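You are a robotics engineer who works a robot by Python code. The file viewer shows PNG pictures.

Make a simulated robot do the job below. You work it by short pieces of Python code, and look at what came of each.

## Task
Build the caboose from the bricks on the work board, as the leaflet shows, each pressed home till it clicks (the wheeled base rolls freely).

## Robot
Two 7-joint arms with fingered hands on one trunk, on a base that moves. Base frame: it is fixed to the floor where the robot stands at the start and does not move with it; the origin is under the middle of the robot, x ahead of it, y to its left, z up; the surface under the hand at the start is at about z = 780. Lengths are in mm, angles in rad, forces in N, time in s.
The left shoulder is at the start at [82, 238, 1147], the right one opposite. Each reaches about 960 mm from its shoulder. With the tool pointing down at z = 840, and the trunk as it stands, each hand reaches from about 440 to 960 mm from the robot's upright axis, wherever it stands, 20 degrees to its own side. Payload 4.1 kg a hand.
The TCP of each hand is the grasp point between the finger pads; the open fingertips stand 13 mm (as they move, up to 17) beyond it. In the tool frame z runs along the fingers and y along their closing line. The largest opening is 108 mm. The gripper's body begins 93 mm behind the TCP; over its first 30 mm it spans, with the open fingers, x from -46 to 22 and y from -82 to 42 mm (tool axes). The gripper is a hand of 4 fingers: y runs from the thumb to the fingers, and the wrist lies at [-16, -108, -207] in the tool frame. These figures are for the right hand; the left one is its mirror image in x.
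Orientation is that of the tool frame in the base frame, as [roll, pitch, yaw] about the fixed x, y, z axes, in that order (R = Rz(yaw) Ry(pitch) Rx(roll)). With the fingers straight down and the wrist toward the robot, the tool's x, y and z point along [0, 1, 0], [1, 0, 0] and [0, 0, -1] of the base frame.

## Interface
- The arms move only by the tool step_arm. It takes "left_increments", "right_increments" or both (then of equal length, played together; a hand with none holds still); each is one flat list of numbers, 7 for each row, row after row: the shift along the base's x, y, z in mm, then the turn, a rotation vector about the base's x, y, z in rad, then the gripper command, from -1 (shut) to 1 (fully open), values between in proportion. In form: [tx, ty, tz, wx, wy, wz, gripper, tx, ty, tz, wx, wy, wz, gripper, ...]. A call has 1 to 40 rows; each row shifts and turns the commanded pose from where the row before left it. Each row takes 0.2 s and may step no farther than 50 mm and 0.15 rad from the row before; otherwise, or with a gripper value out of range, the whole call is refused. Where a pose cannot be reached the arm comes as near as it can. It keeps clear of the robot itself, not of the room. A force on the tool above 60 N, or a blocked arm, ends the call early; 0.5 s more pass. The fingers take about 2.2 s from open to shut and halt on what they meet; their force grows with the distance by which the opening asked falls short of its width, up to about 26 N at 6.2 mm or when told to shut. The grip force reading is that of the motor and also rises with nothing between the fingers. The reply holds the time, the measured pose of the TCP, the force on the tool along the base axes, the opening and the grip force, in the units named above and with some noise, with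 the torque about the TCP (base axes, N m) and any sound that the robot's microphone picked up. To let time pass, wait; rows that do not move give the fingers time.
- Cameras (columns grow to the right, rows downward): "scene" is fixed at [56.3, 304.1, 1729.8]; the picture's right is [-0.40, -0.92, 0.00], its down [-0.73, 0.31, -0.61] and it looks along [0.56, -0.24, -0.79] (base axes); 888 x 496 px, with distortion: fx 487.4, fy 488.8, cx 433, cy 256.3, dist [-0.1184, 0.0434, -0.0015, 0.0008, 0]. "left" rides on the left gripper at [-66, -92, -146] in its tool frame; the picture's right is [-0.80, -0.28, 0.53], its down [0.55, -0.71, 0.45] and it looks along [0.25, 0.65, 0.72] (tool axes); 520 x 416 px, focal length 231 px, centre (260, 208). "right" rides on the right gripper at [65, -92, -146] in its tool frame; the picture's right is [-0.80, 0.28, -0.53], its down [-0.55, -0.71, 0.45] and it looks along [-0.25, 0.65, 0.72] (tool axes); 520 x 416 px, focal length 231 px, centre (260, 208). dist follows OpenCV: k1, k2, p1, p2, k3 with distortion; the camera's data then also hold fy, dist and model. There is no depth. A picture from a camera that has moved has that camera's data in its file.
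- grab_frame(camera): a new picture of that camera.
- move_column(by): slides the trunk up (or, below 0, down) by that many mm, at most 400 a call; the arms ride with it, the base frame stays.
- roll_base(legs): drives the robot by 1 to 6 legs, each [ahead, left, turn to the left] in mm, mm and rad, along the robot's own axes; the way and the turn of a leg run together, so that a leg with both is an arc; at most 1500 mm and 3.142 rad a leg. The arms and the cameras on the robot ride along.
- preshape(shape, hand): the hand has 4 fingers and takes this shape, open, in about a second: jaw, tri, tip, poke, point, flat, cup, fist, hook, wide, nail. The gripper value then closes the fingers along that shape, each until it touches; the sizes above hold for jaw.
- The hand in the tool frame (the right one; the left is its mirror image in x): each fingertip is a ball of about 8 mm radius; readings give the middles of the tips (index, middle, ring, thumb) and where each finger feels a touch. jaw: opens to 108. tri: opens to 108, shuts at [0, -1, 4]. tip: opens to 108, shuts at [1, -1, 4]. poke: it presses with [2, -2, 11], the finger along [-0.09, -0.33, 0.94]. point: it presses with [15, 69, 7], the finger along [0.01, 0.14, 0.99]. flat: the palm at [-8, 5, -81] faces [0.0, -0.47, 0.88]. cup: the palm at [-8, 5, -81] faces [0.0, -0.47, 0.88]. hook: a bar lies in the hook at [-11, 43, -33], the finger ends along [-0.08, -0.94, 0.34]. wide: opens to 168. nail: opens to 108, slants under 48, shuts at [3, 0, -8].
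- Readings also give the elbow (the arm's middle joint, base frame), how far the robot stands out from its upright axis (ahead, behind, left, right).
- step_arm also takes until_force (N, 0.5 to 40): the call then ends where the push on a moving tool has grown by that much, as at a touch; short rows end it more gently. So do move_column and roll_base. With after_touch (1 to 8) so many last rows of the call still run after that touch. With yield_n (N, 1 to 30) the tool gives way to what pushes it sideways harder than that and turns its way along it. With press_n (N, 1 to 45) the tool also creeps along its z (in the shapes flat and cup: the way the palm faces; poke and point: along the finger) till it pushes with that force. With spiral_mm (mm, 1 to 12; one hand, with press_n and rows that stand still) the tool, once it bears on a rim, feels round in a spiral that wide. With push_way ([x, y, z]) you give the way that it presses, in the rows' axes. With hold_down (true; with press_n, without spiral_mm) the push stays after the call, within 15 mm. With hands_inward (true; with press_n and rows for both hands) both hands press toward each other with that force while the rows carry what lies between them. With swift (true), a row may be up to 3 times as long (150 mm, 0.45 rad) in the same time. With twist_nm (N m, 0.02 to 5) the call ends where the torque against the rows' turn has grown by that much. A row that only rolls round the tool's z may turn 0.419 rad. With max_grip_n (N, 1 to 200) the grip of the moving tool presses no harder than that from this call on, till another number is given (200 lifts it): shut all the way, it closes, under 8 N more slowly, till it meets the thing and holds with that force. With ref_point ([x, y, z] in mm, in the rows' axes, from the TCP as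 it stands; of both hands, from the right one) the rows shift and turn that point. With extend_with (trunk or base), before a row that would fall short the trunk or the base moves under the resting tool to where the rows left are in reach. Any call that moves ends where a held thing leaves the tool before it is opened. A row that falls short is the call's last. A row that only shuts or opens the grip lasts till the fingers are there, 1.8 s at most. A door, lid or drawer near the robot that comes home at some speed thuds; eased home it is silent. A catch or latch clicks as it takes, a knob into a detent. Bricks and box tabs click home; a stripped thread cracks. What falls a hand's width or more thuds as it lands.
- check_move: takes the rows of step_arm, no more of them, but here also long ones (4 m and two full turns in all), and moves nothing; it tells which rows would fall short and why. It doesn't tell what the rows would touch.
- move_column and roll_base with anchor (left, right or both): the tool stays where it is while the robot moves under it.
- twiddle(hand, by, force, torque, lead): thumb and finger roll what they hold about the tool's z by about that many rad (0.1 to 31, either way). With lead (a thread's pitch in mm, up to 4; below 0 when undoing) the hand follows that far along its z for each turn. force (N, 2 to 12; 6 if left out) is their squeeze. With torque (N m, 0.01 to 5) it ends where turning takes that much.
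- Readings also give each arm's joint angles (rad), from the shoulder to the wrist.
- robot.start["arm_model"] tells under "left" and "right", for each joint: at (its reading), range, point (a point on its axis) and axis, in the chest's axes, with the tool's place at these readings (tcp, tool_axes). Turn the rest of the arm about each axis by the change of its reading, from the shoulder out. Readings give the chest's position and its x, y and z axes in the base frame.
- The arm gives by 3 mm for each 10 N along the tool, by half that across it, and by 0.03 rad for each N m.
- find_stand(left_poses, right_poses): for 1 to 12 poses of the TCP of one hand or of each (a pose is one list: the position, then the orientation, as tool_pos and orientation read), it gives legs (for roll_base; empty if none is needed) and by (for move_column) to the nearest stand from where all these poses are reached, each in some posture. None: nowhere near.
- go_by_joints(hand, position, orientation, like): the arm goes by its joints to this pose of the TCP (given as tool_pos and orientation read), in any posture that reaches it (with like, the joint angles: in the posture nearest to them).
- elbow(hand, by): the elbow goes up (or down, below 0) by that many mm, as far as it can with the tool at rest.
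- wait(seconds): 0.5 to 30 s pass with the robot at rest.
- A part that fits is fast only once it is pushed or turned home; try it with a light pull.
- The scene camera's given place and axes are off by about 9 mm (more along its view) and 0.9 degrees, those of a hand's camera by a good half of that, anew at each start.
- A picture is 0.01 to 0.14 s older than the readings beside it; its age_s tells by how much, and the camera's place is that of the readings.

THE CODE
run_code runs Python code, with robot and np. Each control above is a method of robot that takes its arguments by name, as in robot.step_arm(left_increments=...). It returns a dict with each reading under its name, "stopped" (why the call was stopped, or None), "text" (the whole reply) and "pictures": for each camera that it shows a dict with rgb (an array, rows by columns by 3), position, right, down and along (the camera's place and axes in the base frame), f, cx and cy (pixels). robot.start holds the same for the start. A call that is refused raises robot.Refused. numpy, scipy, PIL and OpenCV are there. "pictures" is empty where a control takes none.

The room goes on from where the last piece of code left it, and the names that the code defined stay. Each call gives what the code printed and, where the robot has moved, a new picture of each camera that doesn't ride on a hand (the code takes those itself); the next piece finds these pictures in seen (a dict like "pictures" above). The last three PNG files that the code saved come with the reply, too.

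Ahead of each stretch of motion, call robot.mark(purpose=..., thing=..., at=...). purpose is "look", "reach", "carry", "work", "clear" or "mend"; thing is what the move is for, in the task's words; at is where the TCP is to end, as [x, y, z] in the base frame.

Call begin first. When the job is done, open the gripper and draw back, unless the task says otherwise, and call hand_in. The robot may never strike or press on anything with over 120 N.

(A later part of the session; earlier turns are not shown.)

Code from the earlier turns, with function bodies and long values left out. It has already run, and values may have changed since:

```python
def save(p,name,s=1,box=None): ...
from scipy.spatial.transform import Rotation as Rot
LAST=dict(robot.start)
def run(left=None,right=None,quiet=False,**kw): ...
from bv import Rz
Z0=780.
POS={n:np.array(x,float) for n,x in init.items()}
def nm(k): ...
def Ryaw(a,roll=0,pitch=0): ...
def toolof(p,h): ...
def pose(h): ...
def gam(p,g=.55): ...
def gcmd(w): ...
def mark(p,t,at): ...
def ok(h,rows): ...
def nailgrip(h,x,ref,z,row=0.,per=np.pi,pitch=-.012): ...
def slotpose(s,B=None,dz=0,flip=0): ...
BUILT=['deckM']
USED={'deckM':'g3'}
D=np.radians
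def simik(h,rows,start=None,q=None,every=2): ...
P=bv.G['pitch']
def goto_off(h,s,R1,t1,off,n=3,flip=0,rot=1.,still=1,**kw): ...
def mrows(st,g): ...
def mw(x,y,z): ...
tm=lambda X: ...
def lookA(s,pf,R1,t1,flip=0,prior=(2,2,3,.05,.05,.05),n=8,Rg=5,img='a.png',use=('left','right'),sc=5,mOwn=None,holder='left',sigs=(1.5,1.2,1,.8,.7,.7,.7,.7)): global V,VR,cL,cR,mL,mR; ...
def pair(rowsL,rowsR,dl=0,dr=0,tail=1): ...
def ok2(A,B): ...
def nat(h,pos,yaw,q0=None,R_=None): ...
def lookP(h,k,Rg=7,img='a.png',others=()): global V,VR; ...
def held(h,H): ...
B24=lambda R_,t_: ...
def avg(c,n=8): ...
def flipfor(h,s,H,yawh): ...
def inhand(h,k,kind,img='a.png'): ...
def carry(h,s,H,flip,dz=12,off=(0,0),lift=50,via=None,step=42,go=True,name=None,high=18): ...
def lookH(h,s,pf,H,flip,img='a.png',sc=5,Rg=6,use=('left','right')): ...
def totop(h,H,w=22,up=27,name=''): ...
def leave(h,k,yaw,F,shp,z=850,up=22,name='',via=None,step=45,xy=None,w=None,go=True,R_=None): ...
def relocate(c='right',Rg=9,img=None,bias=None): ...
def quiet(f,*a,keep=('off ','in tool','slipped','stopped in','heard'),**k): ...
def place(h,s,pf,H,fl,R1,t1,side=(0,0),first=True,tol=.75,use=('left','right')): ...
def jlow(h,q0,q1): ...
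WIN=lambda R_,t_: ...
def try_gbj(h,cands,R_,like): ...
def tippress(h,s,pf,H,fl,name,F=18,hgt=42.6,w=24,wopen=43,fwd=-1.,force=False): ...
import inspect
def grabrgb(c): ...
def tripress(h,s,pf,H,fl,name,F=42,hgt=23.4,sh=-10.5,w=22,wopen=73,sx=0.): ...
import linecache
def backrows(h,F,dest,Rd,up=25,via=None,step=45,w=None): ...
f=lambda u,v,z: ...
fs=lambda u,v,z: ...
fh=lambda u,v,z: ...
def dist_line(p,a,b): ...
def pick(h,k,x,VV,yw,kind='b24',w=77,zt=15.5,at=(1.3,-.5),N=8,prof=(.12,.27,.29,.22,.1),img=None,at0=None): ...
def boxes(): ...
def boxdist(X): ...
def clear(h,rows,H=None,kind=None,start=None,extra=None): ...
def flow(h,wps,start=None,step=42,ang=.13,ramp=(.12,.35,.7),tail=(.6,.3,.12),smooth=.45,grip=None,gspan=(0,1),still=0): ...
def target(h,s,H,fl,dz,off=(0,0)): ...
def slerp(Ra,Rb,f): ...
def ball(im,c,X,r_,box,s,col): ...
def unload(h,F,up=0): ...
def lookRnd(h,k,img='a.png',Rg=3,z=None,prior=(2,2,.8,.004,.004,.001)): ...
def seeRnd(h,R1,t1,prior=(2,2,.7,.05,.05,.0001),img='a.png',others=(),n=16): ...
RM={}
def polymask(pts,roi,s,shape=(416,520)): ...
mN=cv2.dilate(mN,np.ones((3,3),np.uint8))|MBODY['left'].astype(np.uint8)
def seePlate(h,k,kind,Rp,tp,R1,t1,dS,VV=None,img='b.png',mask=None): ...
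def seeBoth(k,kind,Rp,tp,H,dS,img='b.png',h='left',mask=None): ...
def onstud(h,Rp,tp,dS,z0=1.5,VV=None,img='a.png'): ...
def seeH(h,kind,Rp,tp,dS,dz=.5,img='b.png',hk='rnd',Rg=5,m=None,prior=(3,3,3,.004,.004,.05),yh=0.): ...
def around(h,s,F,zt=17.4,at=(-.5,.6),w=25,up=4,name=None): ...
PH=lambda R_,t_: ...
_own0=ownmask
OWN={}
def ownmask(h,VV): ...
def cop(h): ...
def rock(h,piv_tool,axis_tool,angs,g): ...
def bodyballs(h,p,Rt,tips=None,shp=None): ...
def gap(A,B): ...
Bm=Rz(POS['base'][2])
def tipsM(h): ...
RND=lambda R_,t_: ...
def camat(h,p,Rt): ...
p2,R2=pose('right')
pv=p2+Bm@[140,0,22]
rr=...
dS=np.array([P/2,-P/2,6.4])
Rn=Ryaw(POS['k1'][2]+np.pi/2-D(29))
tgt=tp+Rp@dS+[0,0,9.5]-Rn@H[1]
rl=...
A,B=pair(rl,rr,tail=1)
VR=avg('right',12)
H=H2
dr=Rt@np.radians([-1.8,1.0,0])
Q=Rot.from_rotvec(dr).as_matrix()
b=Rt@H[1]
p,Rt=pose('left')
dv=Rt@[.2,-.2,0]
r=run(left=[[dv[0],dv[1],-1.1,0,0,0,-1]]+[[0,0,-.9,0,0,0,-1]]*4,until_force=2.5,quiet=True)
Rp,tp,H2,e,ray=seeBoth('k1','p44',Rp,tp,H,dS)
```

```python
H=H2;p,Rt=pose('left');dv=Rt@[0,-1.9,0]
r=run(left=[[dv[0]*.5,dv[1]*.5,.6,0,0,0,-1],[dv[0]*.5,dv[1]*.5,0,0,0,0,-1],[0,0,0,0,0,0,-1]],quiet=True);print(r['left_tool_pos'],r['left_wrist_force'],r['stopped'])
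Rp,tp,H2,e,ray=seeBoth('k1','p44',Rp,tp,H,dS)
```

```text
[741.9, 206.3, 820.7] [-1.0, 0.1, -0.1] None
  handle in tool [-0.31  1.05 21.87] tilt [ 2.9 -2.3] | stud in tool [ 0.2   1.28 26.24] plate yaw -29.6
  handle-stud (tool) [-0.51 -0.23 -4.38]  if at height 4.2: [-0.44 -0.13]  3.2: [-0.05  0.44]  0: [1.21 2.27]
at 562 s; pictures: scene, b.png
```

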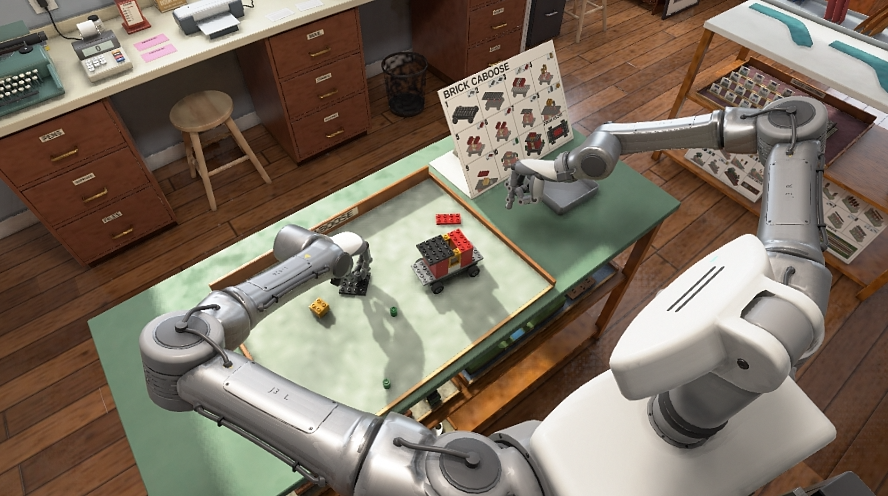

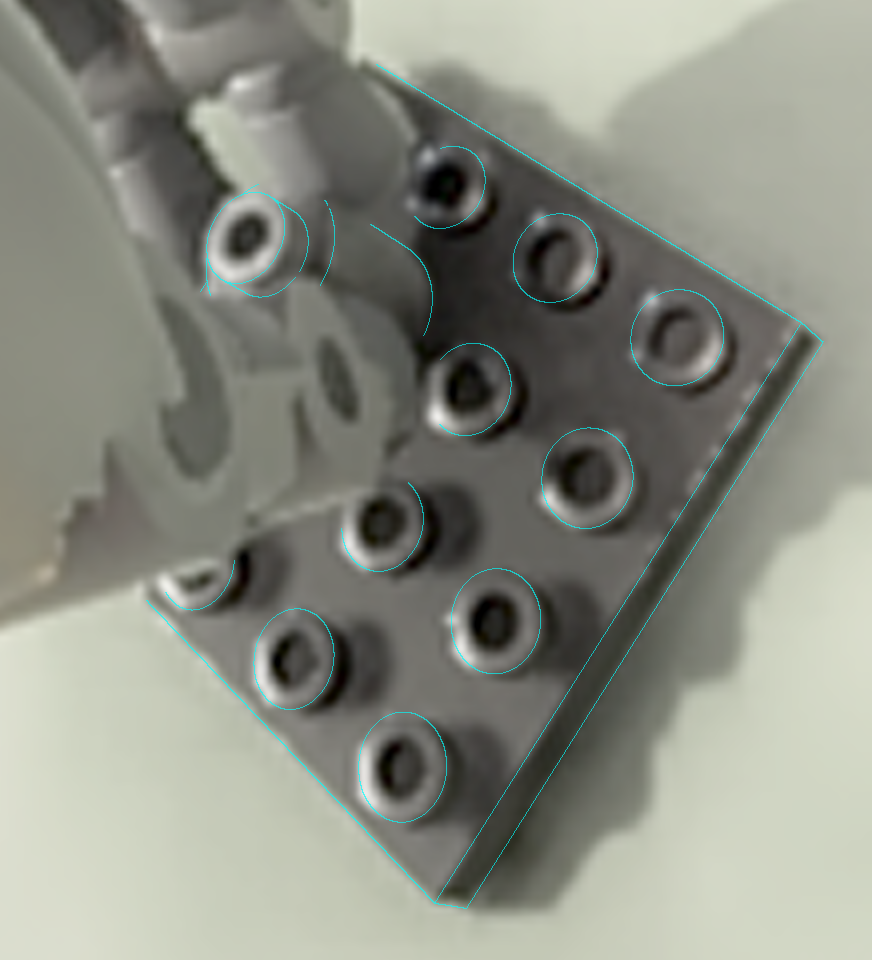

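```python
H=H2
r=run(left=[[0,0,0,0,0,0,-1]]*7,press_n=7,push_way=[0,0,-1]);print(r['left_fingertips'])
Rp,tp,H2,e,ray=seeBoth('k1','p44',Rp,tp,H,dS,img=None)
R1,t1=onstud('left',Rp,tp,dS,z0=2)
```

```text
t 563.7 stopped: None
  left pos [740.7, 205.9, 817.9] ori [3.11, -0.016, 0.543] F [-1.6, 2.5, 7.9] T [-0.02, 0.01, -0.01] w 8.1 gf 6.9
   left_mean force : [-0.34, 0.79, 4.27]
   left_touch : [[-5.8, 6.0, 4.9], [4.2, 6.2, 2.5], None, [-0.1, -7.1, 3.6]]
   right_mean force : [0.04, 0.15, -0.18]
   left joints allow a turn about the tool's z of : [0.0, 0.0]
   heard : click
[[-10.4, 10.2, 3.6], [8.7, 9.9, 3.9], [27.2, -5.1, -71.3], [-0.4, -13.3, 3.1]]
  handle in tool [ 0.07  1.06 21.84] tilt [ 2.3 -2.5] | stud in tool [ 0.41  0.94 21.55] plate yaw -29.7
  handle-stud (tool) [-0.34  0.13  0.29]  if at height 4.2: [-2.11 -2.44]  3.2: [-1.72 -1.87]  0: [-0.45 -0.03]
  mfit d [-0.11  0.1  -1.36 -0.12 -0.07 -0.  ] sd [0.12 0.1  0.18 0.2  0.2  0.01] sc [15] last 0.02
  above seat [-0.14  0.04  0.64] in tool [ 0.38  0.81 20.91]
at 564 s; pictures: scene, a.png
```

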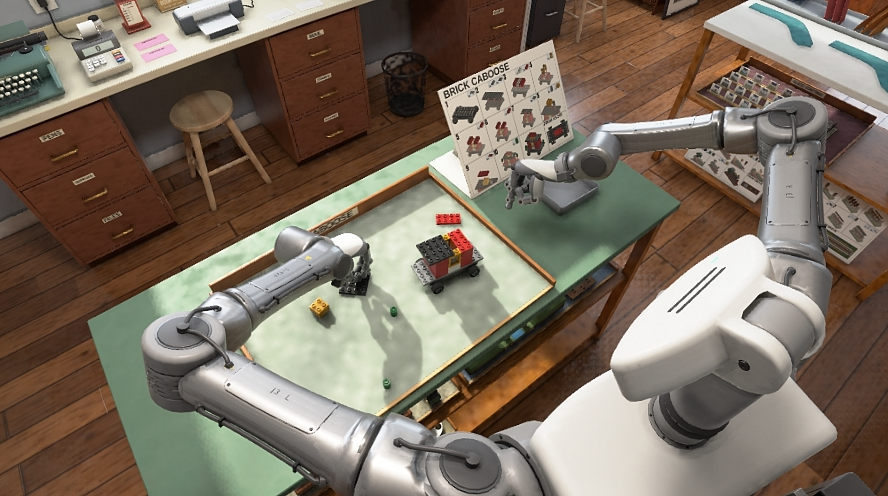

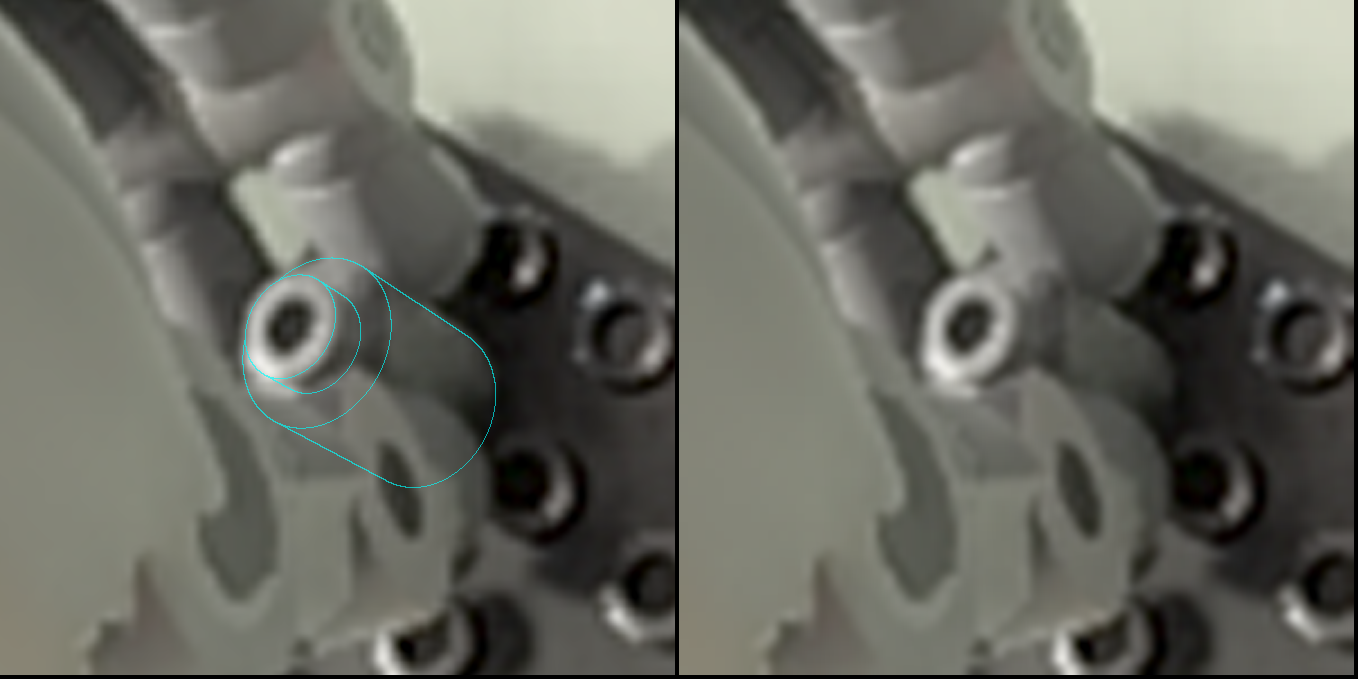

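```python
quiet(relocate,'right',keep=('base',),Rg=8,bias=[0,2.5]);print(POS['base'])
VV=avg('left',4);p,Rt=toolof(VV,'left');H=(Rt.T@Rp,(tp-p)@Rt);fl=flipfor('left','roofR',H,D(-113));print(fl)
a,Ra=target('left','roofR',H,fl,13)
mark('carry','black 4x4 roof plate, right, with the chimney',a)
r=run(left=[[0,0,5,0,0,0,-1],[0,0,4,0,0,0,-1],[0,-1,6,0,0,0,-1],[-1,-2,7,0,0,0,-1]]);print(r['left_fingertips'])
Rp,tp,s,VV=seeH('left','p44',*held('left',H),dS,dz=0,m=mN&RM['left'],prior=(2,2,2,.06,.06,.06))
p,Rt=toolof(VV,'left');H=(Rt.T@Rp,(tp-p)@Rt)
a,Ra=target('left','roofR',H,fl,14,(4,0))
rows=flow('left',[(p+[-3,-12,45],Rt),((712,110,a[2]+16),slerp(Rt,Ra,.55)),(a+[0,10,16],Ra),(a,Ra)],step=36,ramp=(.25,.6),still=1)
print(len(rows),ok('left',rows),np.degrees(np.arctan2(Ra[1,1],Ra[0,1])),tm(a));simik('left',rows,every=0);clear('left',rows,H,'p44')
```

```text
base [685.48   2.28] -84.8
  base [685.48   2.28] -84.8
[685.48  -0.22  -1.48]
0
t 564.9 stopped: None
  left pos [738.9, 202.0, 835.6] ori [3.112, -0.018, 0.545] F [0.6, 0.1, 0.9] T [-0.03, -0.02, 0.0] w 8.2 gf 7.4
   left_touch : [[-6.1, 5.5, 4.0], [4.8, 6.4, 3.8], None, [-0.2, -6.7, 2.8]]
   left joints allow a turn about the tool's z of : [0.0, 0.0]
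[[-10.4, 10.2, 3.6], [9.2, 10.9, 3.4], [27.2, -5.1, -71.3], [-0.4, -13.3, 3.1]]
  plate [738.5 212.7 806.1] [  0.7   0.9 -30. ] stud in tool (free) [ 0.39  1.2  22.37] true [-1.31 -0.7  18.57] coarse [0. 0.]
15 True -113.61348897137465 [ 41.48  -7.47 106.68]
  end q [ 1.48  0.63 -1.27  1.51  2.13 -1.09 -0.96] margin 0.74 max step 0.17
  clearance piece [94, 88, 78, 66, 46, 27, 19, 18, 20, 20, 19, 13, 7, 6, 6]
  clearance hand  [92, 92, 83, 68, 55, 49, 44, 36, 35, 35, 34, 32, 28, 25, 25]
at 565 s; pictures: scene, b.png
```

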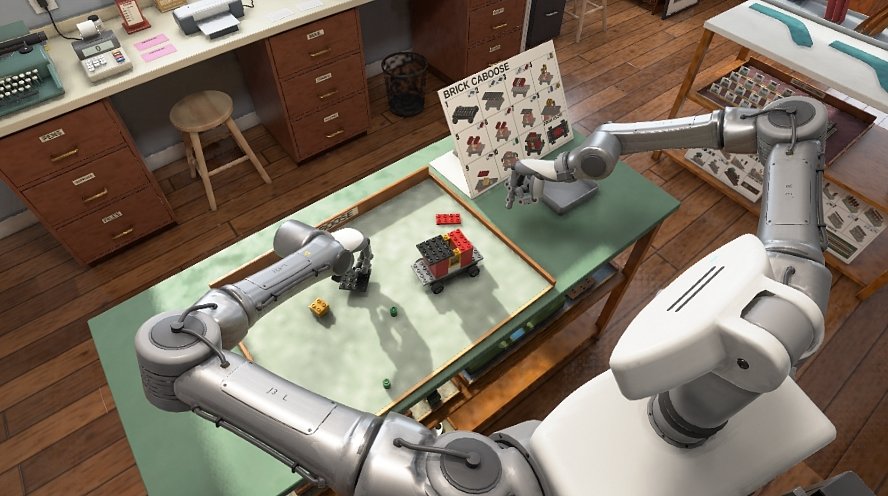

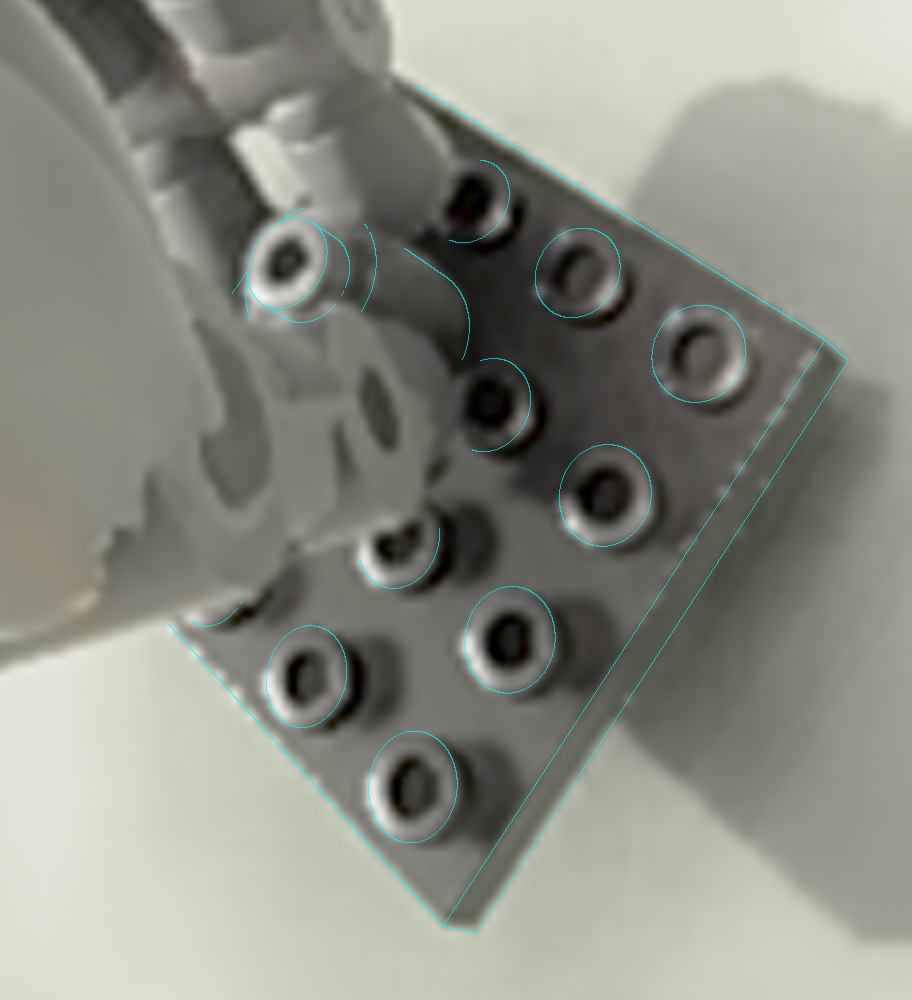

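```python
a,Ra=target('left','roofR',H,fl,16,(4,0))
rows=flow('left',[(p+[-3,-12,45],Rt),((712,110,a[2]+14),slerp(Rt,Ra,.55)),(a+[0,10,13],Ra),(a,Ra)],step=36,ramp=(.25,.6),still=1)
r=run(left=rows);print(r['left_fingertips']);assert not r['stopped']
OWN['left']=(mN&RM['left']).astype(_own0('left',VV).dtype)
R1,t1,H=quiet(lookH,'left','roofR',PH,H,fl,sc=5,keep=('off ','in tool','slipped','tie','mfit'))
```

```text
t 568.0 stopped: None
  left pos [683.0, -40.5, 932.6] ori [3.087, -0.014, -0.41] F [-0.8, 0.0, -0.1] T [-0.02, -0.01, 0.0] w 8.2 gf 7.7
   left_touch : [[-6.4, 5.5, 4.5], [4.5, 7.0, 3.8], None, [-0.2, -7.3, 3.1]]
   left joints allow a turn about the tool's z of : [2.269, -0.698]
[[-10.4, 10.2, 3.6], [9.2, 10.9, 3.4], [27.2, -5.1, -71.3], [-0.4, -13.3, 3.1]]
  tie left [ 0.82  1.25 -2.69  0.2  -0.1   0.13] sc 15 coarse [2. 3.] 0.51/0.20
  tie left [ 0.84  1.27 -2.79  0.25 -0.12  0.14] sc 15 coarse [2. 3.] 0.52/0.20
  tie right [ 0.69  3.42  0.93  0.26 -0.    0.07] sc 14 coarse [-2. -3.] 0.54/0.22
  mfit d [ 0.03  0.07  0.69 -1.02  0.41 -0.46] sd [0.02 0.05 0.04 0.13 0.07 0.06] sc [10, 13] last 0.04
  off roofR model xyz [ 4.85  1.06 18.56] rot deg [-0.75 -1.53 -0.48]
  in tool [ 3.49 -9.94 27.72] was [ 3.45 -9.91 28.28]
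at 568 s; pictures: scene, a.png
```

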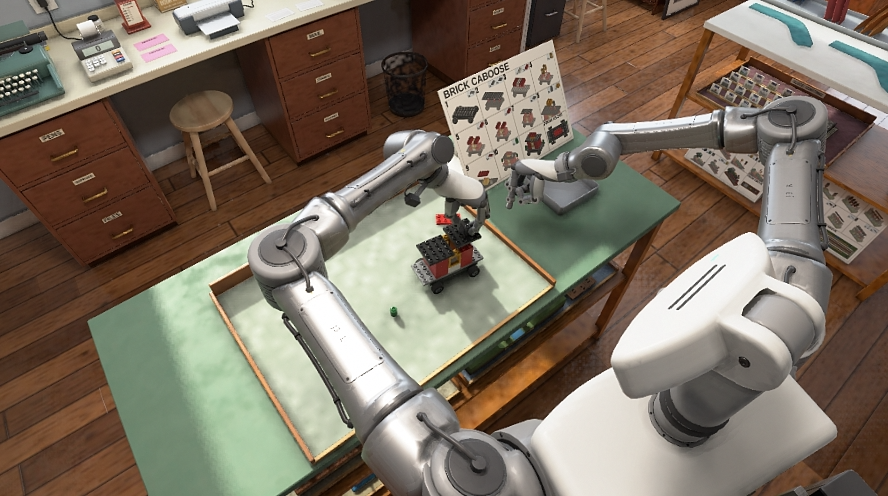

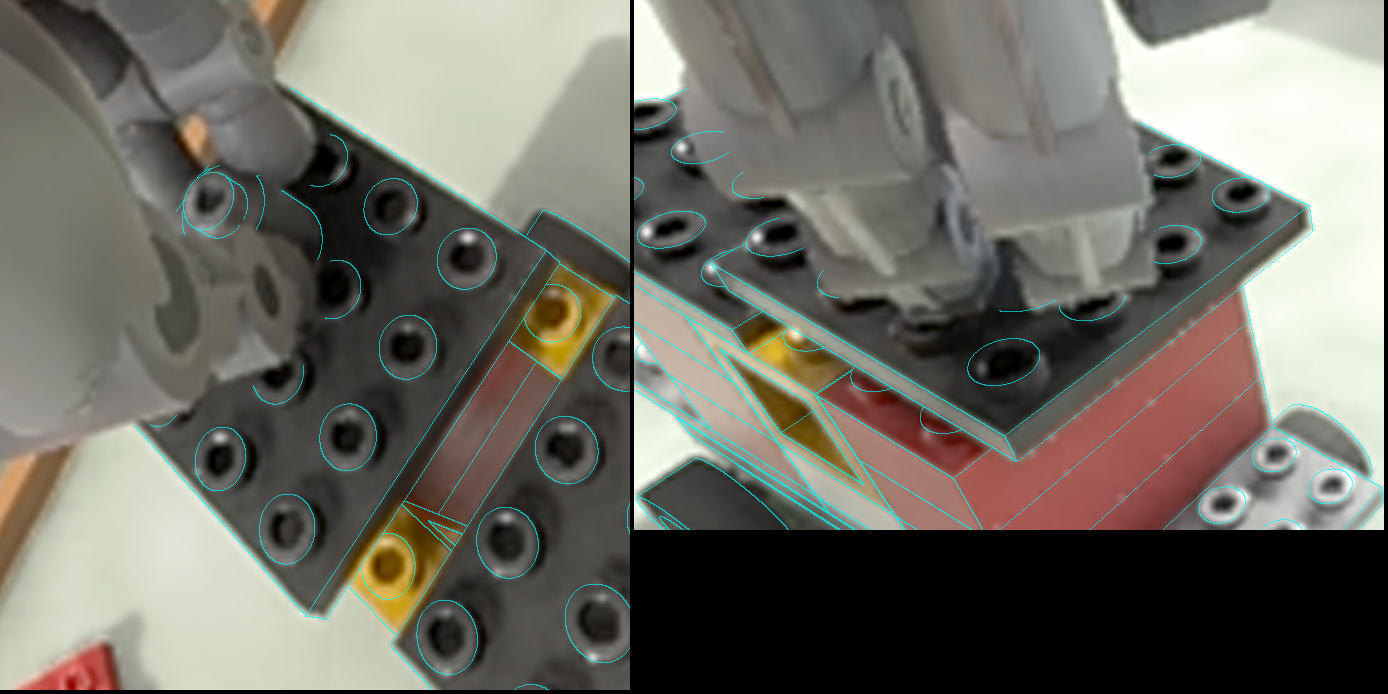

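```python
quiet(goto_off,'left','roofR',R1,t1,[2.,0,5.8],n=4,flip=fl)
R1,t1,H=quiet(lookH,'left','roofR',PH,H,fl,img=None)
R1,t1,H=place('left','roofR',PH,H,fl,R1,t1,side=(1,0),first=False)
```

```text
off roofR model xyz [ 1.91 -0.88  4.95] rot deg [-0.21 -0.34 -0.04]
  in tool [ 3.48 -9.84 27.75] was [ 3.49 -9.94 27.72]
   F [1.0, -1.0, -0.3]
  off roofR model xyz [0.05 0.22 4.76] rot deg [ 0.01 -0.04 -0.08]
  in tool [ 3.46 -9.89 27.5 ] was [ 3.48 -9.84 27.75]
   F [0.4, -1.0, 2.1]
  off roofR model xyz [ 0.06 -0.1   3.88] rot deg [-0.22  0.3   0.03]
  in tool [ 3.53 -9.84 27.27] was [ 3.46 -9.89 27.5 ]
   F [0.6, -0.1, 2.4]
  off roofR model xyz [ 0.26 -0.17  3.92] rot deg [-0.08  0.11 -0.1 ]
  in tool [ 3.63 -9.8  27.35] was [ 3.53 -9.84 27.27]
   F [1.7, 0.1, 5.2]
  off roofR model xyz [ 0.4  -0.17  3.79] rot deg [ 0.32  0.66 -0.16]
  in tool [ 4.02 -9.91 27.45] was [ 3.63 -9.8  27.35]
   stopped in row 2 (left hand) : the force on the tool changed by as much as was asked; the commanded pose now lies on the row's 
   F [-0.7, -0.2, 1.9]
  off roofR model xyz [ 0.48 -0.07  3.48] rot deg [ 0.21  0.9  -0.03]
  in tool [ 3.78 -9.92 27.35] was [ 4.02 -9.91 27.45]
at 574 s; pictures: scene, a.png
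```

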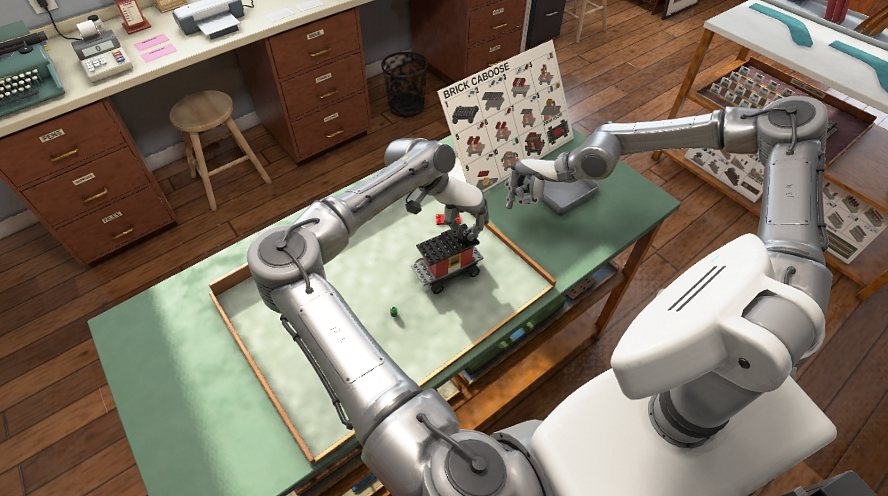

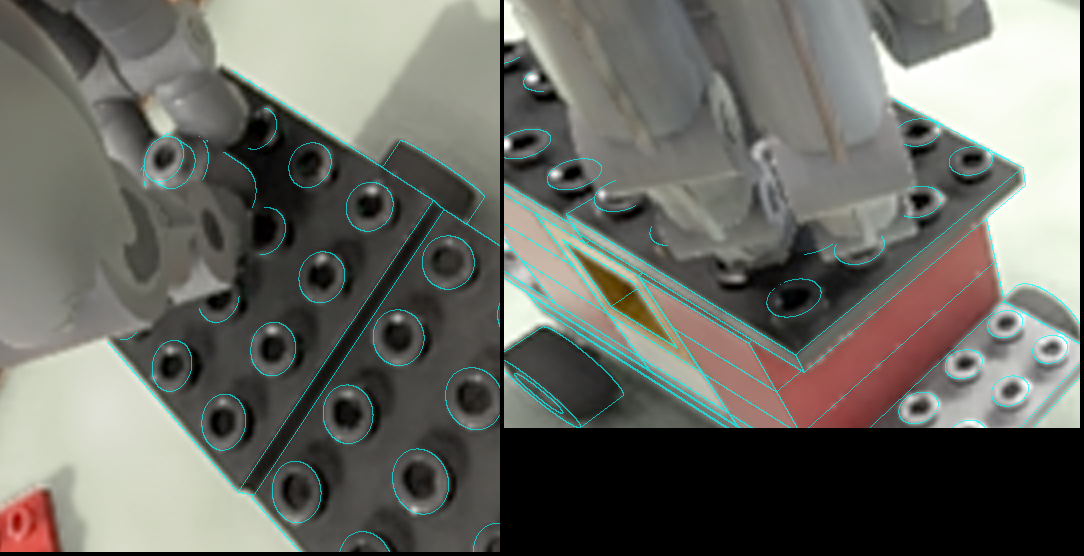

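```python
g=gcmd(27);p,Rt=pose('left');mark('clear','black 4x4 roof plate, right',p+[0,0,32])
r=run(left=[[0,0,0,0,0,0,g],[0,0,7,0,0,0,g],[0,0,14,0,0,0,g]],max_grip_n=12,quiet=True);OWN['left']=None
R1,t1=quiet(lookA,'roofR',PH,*slotpose('roofR',dz=3.2,flip=fl),flip=fl,img='a.png',Rg=5,sc=4)
p,Rt=pose('left');Rn=Ryaw(POS['y'][2]);a=np.r_[POS['y'][:2],848]
rl=flow('left',[(p+[0,12,14],Rt),((695,120,935),slerp(Rt,Rn,.5)),(a+[0,-15,20],Rn),(a,Rn)],step=45,ang=.14,ramp=(.35,.75),tail=(.55,.2),grip=gcmd(50),gspan=(.3,.8))
p2,R2=pose('right');Rr=Ryaw(D(16));pr=mw(24,.5,70.4+3.2+4.2+8+22)-Rr@np.array([2.5,2.,4])
rr=flow('right',[(pr+[0,-30,10],slerp(R2,Rr,.8)),(pr,Rr)],step=32,ramp=(.3,.7),tail=(.6,.25))
A,B=pair(rl,rr,dr=3,tail=1);print(len(rl),len(rr),ok2(A,B));simik('left',rl,every=0);simik('right',rr,every=0)
def gaps(A,B):
    (pl,Rl),(pr_,Rr_)=pose('left'),pose('right');o=[]
    for a_,b_ in zip(A,B):
        pl=pl+a_[:3];Rl=Rot.from_rotvec(a_[3:6]).as_matrix()@Rl;pr_=pr_+b_[:3];Rr_=Rot.from_rotvec(b_[3:6]).as_matrix()@Rr_;o.append(round(gap(bodyballs('left',pl,Rl),bodyballs('right',pr_,Rr_))))
    print('  gap between hands',o)
gaps(A,B);BUILT+=['roofR','chim'];clear('left',rl);clear('right',rr);BUILT=BUILT[:-2]
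```

```text
off roofR model xyz [-0.9   0.38  2.88] rot deg [0.66 2.68 0.45]
11 7 every row is in reach

  end q [ 1.24  1.32 -1.47  1.81  1.93 -0.64 -0.56] margin 0.71 max step 0.11
  end q [ 1.88  0.77 -1.85  1.75 -1.91  0.82 -1.82] margin 0.71 max step 0.28
  gap between hands [95, 122, 160, 190, 209, 215, 222, 227, 247, 258, 265, 265]
  clearance piece [99, 99, 99, 99, 99, 99, 99, 99, 99, 99, 99]
  clearance hand  [13, 17, 28, 29, 29, 48, 77, 111, 147, 173, 184]
  clearance piece [99, 99, 99, 99, 99, 99, 99]
  clearance hand  [88, 70, 47, 28, 14, 9, 8]
at 576 s; pictures: scene, a.png
```

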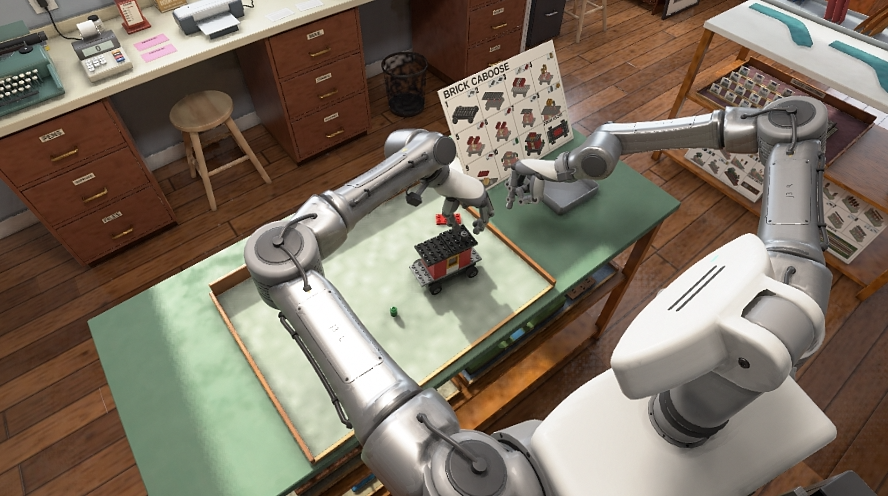

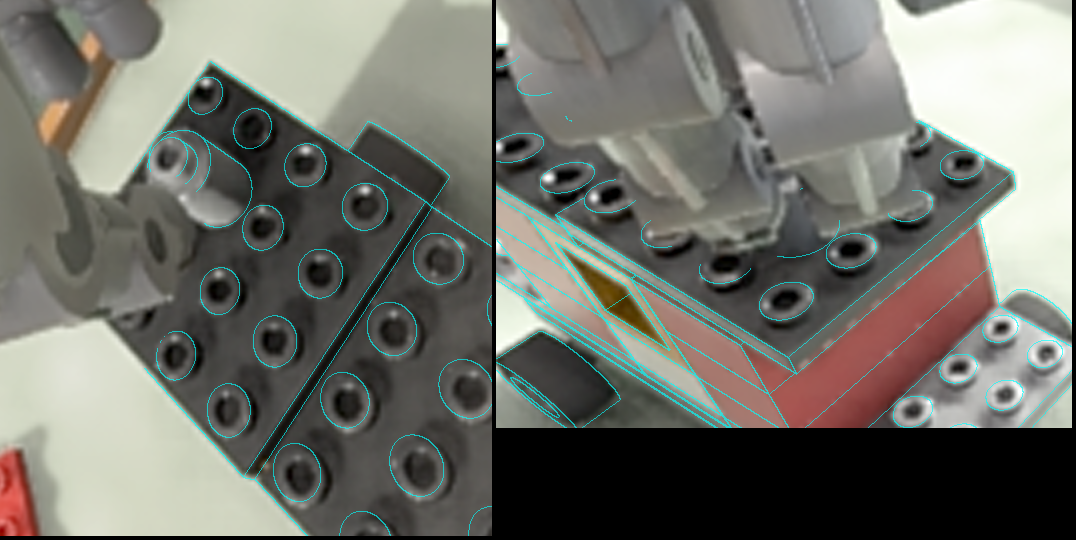

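```python
BUILT+=['roofR']
quiet(relocate,'right',keep=('base',),Rg=12,bias=[.5,2.8]);BUILT=BUILT[:-1];print(POS['base'])
R1,t1=quiet(lookA,'roofR',PH,*slotpose('roofR',dz=3.2,flip=fl),flip=fl,img='a.png',Rg=5,sc=5,keep=('off ','tie'))
```

```text
base [685.57   7.44] -84.7
  base [685.5    7.18] -84.7
[685.     4.38  -1.48]
  tie left [ 0.73  1.91  0.01  0.26 -0.09  0.03] sc 14 coarse [2. 3.] 0.36/0.16
  tie right [ 0.76  3.48  0.99  0.33 -0.12 -0.08] sc 15 coarse [-2. -3.] 0.54/0.19
  off roofR model xyz [-0.15  0.05  3.59] rot deg [0.67 2.45 0.33]
at 576 s; pictures: a.png
```

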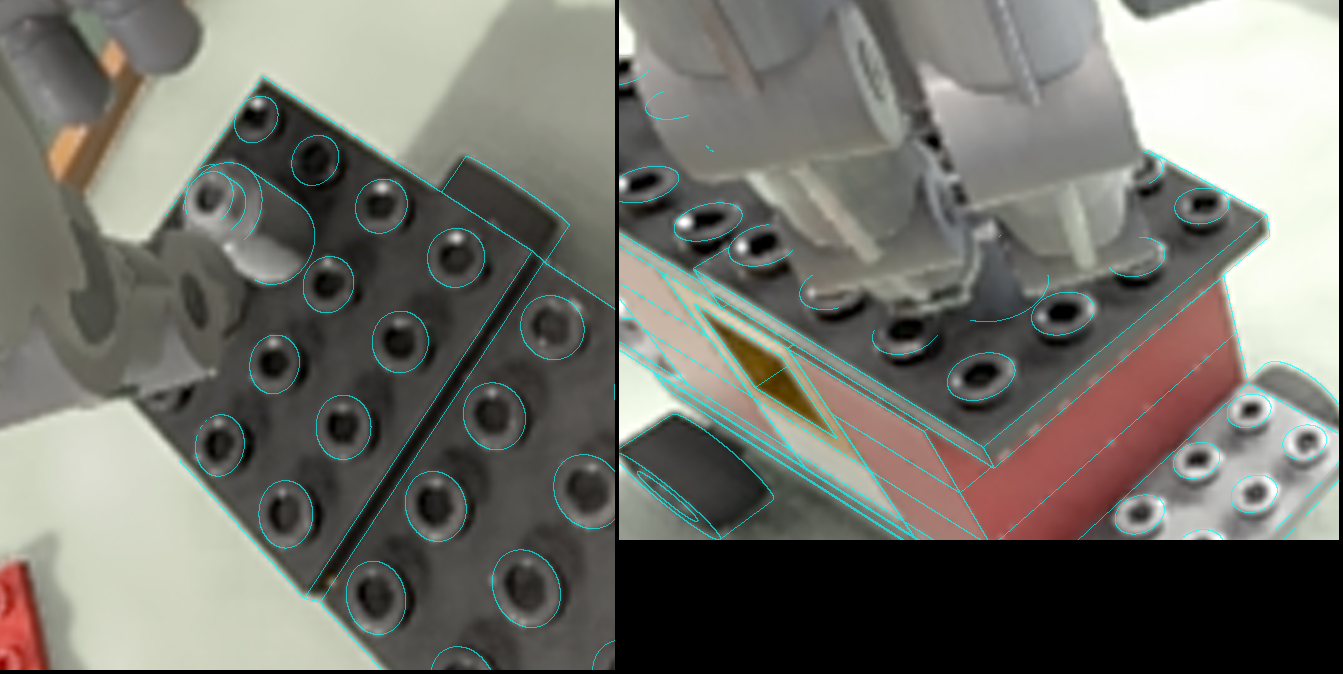

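```python
pr=mw(22,1.5,70.4+3.2+4.2+8+22)-Rr@np.array([2.5,2.,4]);p2,R2=pose('right')
rr=flow('right',[(pr+[0,-35,12],slerp(R2,Rr,.8)),(pr,Rr)],step=32,ramp=(.3,.7),tail=(.6,.25))
A,B=pair(rl,rr,dr=3,tail=1)
mark('reach','yellow 2x2 brick (left hand); roof plate, to press it home (right hand)',np.r_[POS['y'][:2],807])
r=run(left=A,right=B)
xY,VY=lookP('left','y',img='b.png')
R1,t1=quiet(lookA,'roofR',PH,*slotpose('roofR',dz=3.4,flip=fl),flip=fl,img='a.png',Rg=6,sc=5,keep=('off ','tie'),use=('right',))
tR,q,Rtt=tipsM('right')
```

```text
t 579.6 stopped: None
  left pos [698.9, 313.9, 845.2] ori [3.139, 0.002, 0.482] F [1.0, 0.2, -0.1] T [-0.01, -0.01, 0.01] w 47.8 gf 0.1
  right pos [686.1, -19.8, 933.2] ori [-3.141, 0.003, 1.853] F [1.1, -0.3, 0.1] T [0.02, 0.0, -0.01] w 0.2 gf 0.1
   left joints allow a turn about the tool's z of : [2.793, -0.175]
   right joints allow a turn about the tool's z of : [5.934, -0.349]
   y [702.39 310.98] -61.1 coarse [-3. -1.] 0.66/0.25 sc 23 in tool [ 1.39  2.81 56.49]
  tie right [-0.27  3.44 -0.23  0.04 -0.02 -0.02] sc 17 coarse [-3. -3.] 0.45/0.21
  off roofR model xyz [ 0.23 -0.69  4.65] rot deg [ 0.18  1.22 -0.32]
   right tips in model [[25.0, -0.9, 107.7], [37.5, -2.7, 161.6], [55.6, -4.1, 170.0], [22.7, -5.5, 153.7]]
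at 580 s; pictures: scene, b.png, a.png
```

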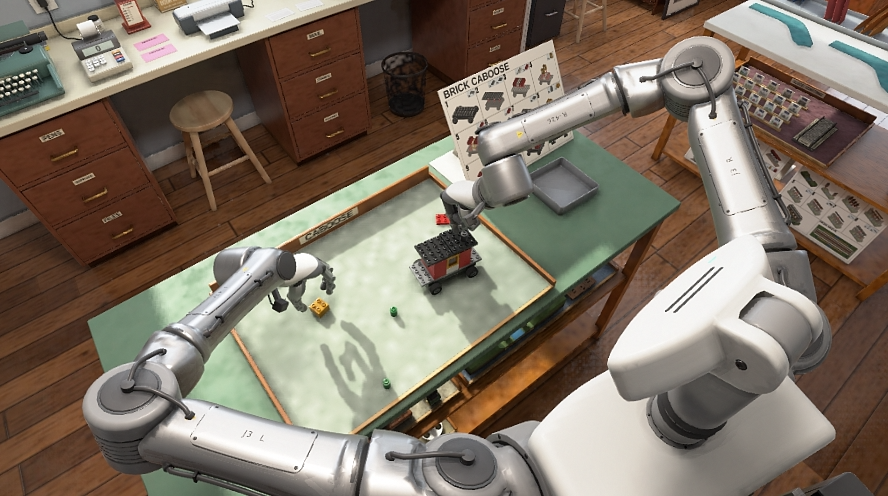

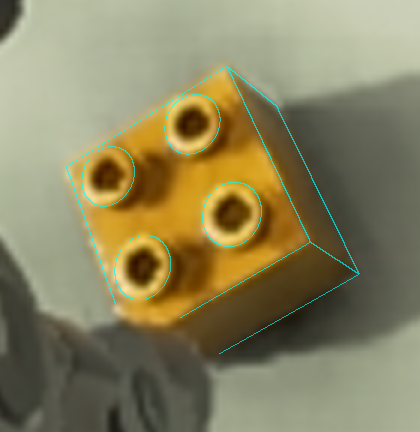

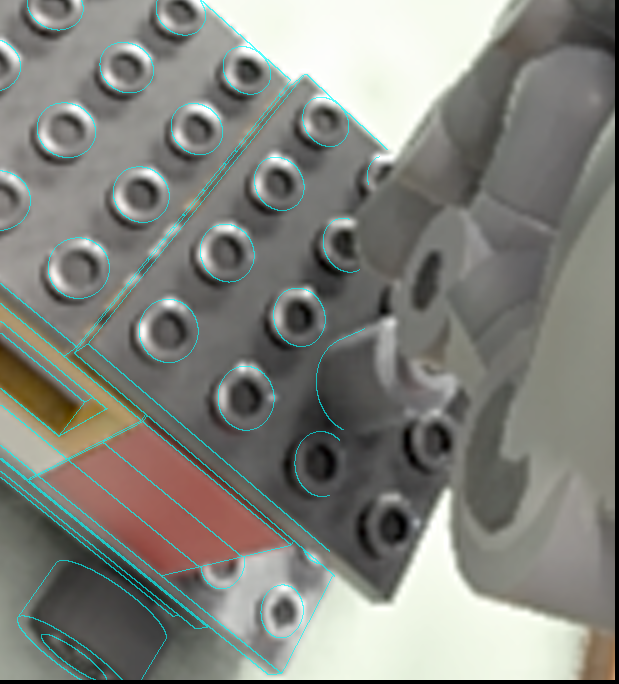

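```python
mark('work','black 4x4 roof plate, right',mw(24,0,86))
r=run(right=mrows([(-1.3,1.4,-7),(0,0,-8),(0,0,-4)],1),quiet=True)
quiet(lookA,'roofR',None,None,None,img=None,Rg=5,keep=('tie',),use=('right',));tR,q,Rtt=tipsM('right')
d=np.array([24.,.3])-tR[0,:2];assert np.abs(d).max()<3.5
r=run(right=mrows([(d[0],d[1],-1.5)]+[(0,0,0)]*8,1),press_n=45,push_way=[0,0,-1])
BUILT+=['roofR'];quiet(relocate,'right',keep=('base',),Rg=8,bias=[0,2.8]);BUILT=BUILT[:-1]
R1,t1=quiet(lookA,'roofR',PH,*slotpose('roofR',dz=.4,flip=fl),flip=fl,img='a.png',Rg=5,sc=5,keep=('off ','tie'),use=('right',))
tR,q,Rtt=tipsM('right')
```

```text
tie right [-0.75  4.54  0.03  0.18  0.1   0.06] sc 18 coarse [-5. -4.] 0.38/0.17
   right tips in model [[22.2, -0.6, 90.0], [34.7, -2.4, 143.9], [52.8, -3.8, 152.4], [19.9, -5.2, 136.0]]
t 582.8 stopped: None
  right pos [691.0, -15.2, 902.8] ori [3.129, -0.011, 1.85] F [5.6, 0.3, 43.6] T [0.2, 0.17, -0.05] w 0.2 gf 0.0
   left_mean force : [0.27, 0.01, 0.0]
   right_mean force : [5.36, 0.6, 33.5]
   right_touch : [[5.0, -3.0, 8.1], None, None, None]
   right joints allow a turn about the tool's z of : [5.76, -0.349]
   heard : click
  base [685.13   9.  ] -84.7
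  base [685.05   8.9 ] -84.7
  tie right [ 0.11  2.88  0.33  0.05 -0.04  0.01] sc 16 coarse [-2. -3.] 0.48/0.28
  off roofR model xyz [ 0.4  -0.24  0.48] rot deg [-0.12 -0.89 -0.21]
   right tips in model [[20.6, -0.8, 80.5], [34.8, 1.8, 131.4], [53.1, 0.3, 139.6], [19.9, -0.9, 123.8]]
at 583 s; pictures: scene, a.png
```

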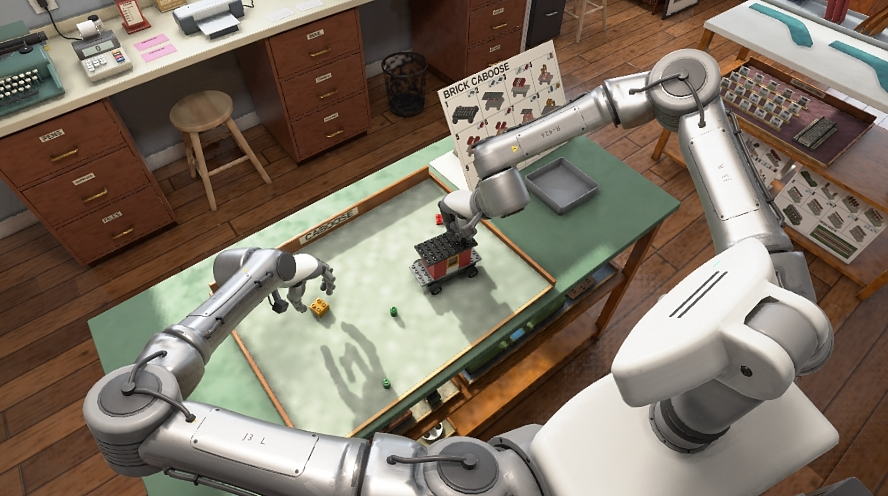

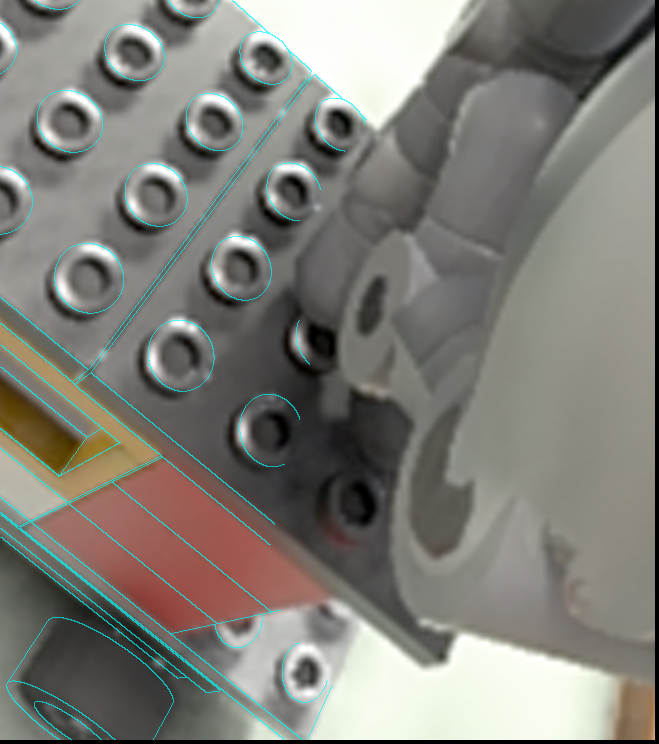

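```python
BUILT+=['roofR','chim'];USED['roofR']='k1';USED['chim']='ch'
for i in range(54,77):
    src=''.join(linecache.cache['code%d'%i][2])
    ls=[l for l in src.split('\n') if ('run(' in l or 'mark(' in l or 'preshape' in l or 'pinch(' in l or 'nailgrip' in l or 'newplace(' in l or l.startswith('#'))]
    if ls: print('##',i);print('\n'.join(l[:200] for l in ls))
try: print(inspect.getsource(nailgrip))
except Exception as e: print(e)
```

```text
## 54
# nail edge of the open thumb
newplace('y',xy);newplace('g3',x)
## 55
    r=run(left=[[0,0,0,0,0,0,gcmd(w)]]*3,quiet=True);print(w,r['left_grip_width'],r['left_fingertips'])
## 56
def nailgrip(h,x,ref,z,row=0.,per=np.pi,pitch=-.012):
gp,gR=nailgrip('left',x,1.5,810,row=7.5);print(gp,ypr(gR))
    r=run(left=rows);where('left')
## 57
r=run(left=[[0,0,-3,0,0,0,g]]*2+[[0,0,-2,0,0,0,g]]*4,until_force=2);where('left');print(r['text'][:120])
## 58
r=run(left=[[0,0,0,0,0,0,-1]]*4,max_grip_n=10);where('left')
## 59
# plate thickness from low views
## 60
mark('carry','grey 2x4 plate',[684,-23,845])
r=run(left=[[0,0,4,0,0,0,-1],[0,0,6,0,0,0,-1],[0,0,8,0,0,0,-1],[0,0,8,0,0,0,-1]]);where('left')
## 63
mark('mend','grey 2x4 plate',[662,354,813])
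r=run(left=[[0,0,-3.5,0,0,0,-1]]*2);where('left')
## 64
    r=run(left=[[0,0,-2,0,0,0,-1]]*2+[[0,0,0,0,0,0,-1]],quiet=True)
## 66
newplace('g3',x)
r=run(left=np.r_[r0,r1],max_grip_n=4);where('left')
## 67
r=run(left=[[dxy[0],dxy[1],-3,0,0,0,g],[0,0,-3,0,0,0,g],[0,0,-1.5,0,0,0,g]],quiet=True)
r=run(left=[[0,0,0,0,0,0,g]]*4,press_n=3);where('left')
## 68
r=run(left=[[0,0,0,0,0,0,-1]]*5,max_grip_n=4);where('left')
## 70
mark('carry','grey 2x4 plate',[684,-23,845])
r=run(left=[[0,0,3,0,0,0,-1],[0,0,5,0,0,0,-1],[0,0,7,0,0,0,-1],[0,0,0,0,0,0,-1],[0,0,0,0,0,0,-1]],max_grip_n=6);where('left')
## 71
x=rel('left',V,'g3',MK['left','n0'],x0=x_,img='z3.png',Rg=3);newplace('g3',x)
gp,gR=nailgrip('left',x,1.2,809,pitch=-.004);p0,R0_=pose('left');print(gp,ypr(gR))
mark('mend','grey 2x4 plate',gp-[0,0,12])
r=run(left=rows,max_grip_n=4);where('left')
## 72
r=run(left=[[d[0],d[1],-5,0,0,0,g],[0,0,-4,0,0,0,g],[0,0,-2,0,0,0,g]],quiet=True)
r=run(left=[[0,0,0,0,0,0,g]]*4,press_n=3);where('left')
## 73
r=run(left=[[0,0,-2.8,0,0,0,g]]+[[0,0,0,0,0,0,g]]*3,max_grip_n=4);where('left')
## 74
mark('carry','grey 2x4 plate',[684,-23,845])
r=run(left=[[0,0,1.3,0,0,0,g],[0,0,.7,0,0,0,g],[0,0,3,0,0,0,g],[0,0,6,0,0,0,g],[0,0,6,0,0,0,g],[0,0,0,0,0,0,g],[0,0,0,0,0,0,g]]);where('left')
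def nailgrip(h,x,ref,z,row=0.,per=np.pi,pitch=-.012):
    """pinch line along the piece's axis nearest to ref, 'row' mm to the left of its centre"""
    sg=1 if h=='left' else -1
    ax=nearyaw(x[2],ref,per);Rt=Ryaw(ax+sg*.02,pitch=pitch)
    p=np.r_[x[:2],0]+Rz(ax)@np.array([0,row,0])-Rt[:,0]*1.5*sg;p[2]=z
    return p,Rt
at 583 s; pictures: none, as the robot has not moved
```

```python
qR=[1.88,.77,-1.85,1.75,-1.91,.82,-1.82];by=np.degrees(POS['base'][2])
for z in (830,795): nat('right',np.r_[POS['rp'][:2],z],-21,q0=qR);nat('left',np.r_[POS['rp'][:2],z],-21)
nat('right',mw(0,0,100),by+90,q0=qR);nat('left',mw(0,0,100),by+90);nat('left',mw(0,0,115),by+90)
for ph in (100,110,120): nat('right',mw(72,24,30),by+ph,q0=qR)
for ph in (100,110,120): nat('left',mw(-72,-24,30),by+ph)
for yw in (10,26,45,60): nat('right',np.r_[POS['gr1'][:2],810],yw,q0=qR)
for yw in (-80,-100,-120): nat('left',np.r_[POS['gr2'][:2],810],yw)
B0=list(BUILT);BUILT+=['cup','cuproof']
def fingergap(h,p,Rt,tips,shp='tri'):
    C_,r_=bodyballs(h,p,Rt,tips,shp);X=tm(C_);d=boxdist(X)-r_;hi=X[:,2]>24;return d[hi].min().round(1),X[hi][d[hi].argmin()].round()
for w in (10,17):
  for ph in (100,110,120,130):
    tl=[[-9.5,w,4],[9.5,w,4],[27,-7,-60],[0,-w-3,3]];tr=[[9.5,w,4],[-9.5,w,4],[-27,-7,-60],[0,-w-3,3]]
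    print(w,ph,'L',fingergap('left',mw(-72,-24,6.4+17.5),Ryaw(D(by+ph)),tl),'R',fingergap('right',mw(72,24,6.4+17.5),Ryaw(D(by+ph)),tr))
BUILT=B0
```

```text
right [832. -68. 830.] -21 ('0.69', array([ 1.65,  0.48, -1.88,  1.07, -1.86,  0.98, -1.62]))
left [832. -68. 830.] -21 ('0.72', array([ 1.22,  0.32, -1.21,  1.25,  0.75, -1.06,  0.92]))
right [832. -68. 795.] -21 ('0.68', array([ 1.6 ,  0.44, -1.89,  1.03, -1.9 ,  0.95, -1.6 ]))
left [832. -68. 795.] -21 ('0.69', array([ 1.18,  0.29, -1.24,  1.2 ,  0.71, -1.01,  0.92]))
right [685.   6. 921.] 5.278373438790936 ('0.73', array([ 1.89,  0.64, -1.84,  1.69, -1.94,  0.96, -1.58]))
left [685.   6. 921.] 5.278373438790936 ('0.23', array([ 1.16,  0.54, -1.14,  2.  ,  0.66, -1.77,  1.59]))
left [685.   6. 936.] 5.278373438790936 ('0.22', array([ 1.19,  0.54, -1.12,  2.01,  0.69, -1.79,  1.59]))
right [716. -63. 851.] 15.278373438790936 ('0.67', array([ 1.73,  0.76, -1.9 ,  1.65, -2.05,  0.71, -1.81]))
right [716. -63. 851.] 25.278373438790936 ('0.64', array([ 1.72,  0.78, -1.93,  1.62, -1.95,  0.56, -2.06]))
right [716. -63. 851.] 35.278373438790936 ('0.56', array([ 1.67,  0.82, -1.9 ,  1.58, -1.77,  0.47, -2.44]))
left [655.  76. 851.] 15.278373438790936 ('0.16', array([ 0.94,  0.61, -1.14,  2.1 ,  0.48, -1.85,  1.69]))
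left [655.  76. 851.] 25.278373438790936 ('0.10', array([ 1.05,  0.61, -1.24,  2.09,  0.58, -1.91,  1.94]))
left [655.  76. 851.] 35.278373438790936 ('0.10', array([ 1.2 ,  0.63, -1.38,  2.07,  0.76, -1.91,  2.22]))
right [624. 162. 810.] 10 ('0.59', array([ 1.77,  0.19, -1.8 ,  1.48, -2.09,  1.03, -1.39]))
right [624. 162. 810.] 26 ('0.66', array([ 1.74,  0.26, -1.79,  1.52, -2.13,  0.86, -1.63]))
right [624. 162. 810.] 45 ('0.72', array([ 1.73,  0.32, -1.83,  1.49, -2.02,  0.59, -2.03]))
right [624. 162. 810.] 60 ('0.38', array([ 1.64,  0.37, -1.79,  1.43, -1.74,  0.47, -2.62]))
left [471. 234. 810.] -80 None
left [471. 234. 810.] -100 ('0.15', array([ 0.57,  1.33, -0.83,  2.36,  1.69, -0.99, -0.77]))
left [471. 234. 810.] -120 ('0.24', array([ 0.55,  1.17, -0.69,  2.27,  1.81, -1.33, -1.07]))
10 100 L (np.float64(-7.3), array([-68.,   6.,  64.])) R (np.float64(0.8), array([ 82., -18.,  77.]))
10 110 L (np.float64(-2.0), array([-73.,   7.,  64.])) R (np.float64(0.5), array([58., 36., 27.]))
10 120 L (np.float64(3.3), array([-78.,   6.,  64.])) R (np.float64(-2.6), array([54., 36., 30.]))
10 130 L (np.float64(2.3), array([-58., -41.,  33.])) R (np.float64(-6.4), array([50., 35., 36.]))
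17 100 L (np.float64(-6.1), array([-69.,  13.,  64.])) R (np.float64(1.4), array([ 83., -21.,  77.]))
17 110 L (np.float64(0.4), array([-75.,  13.,  64.])) R (np.float64(2.2), array([56., 41., 25.]))
17 120 L (np.float64(5.7), array([-75.,  -0.,  25.])) R (np.float64(-1.9), array([53., 38., 25.]))
17 130 L (np.float64(2.7), array([-57., -42.,  25.])) R (np.float64(-6.0), array([51., 35., 25.]))
at 583 s; pictures: none, as the robot has not moved
```

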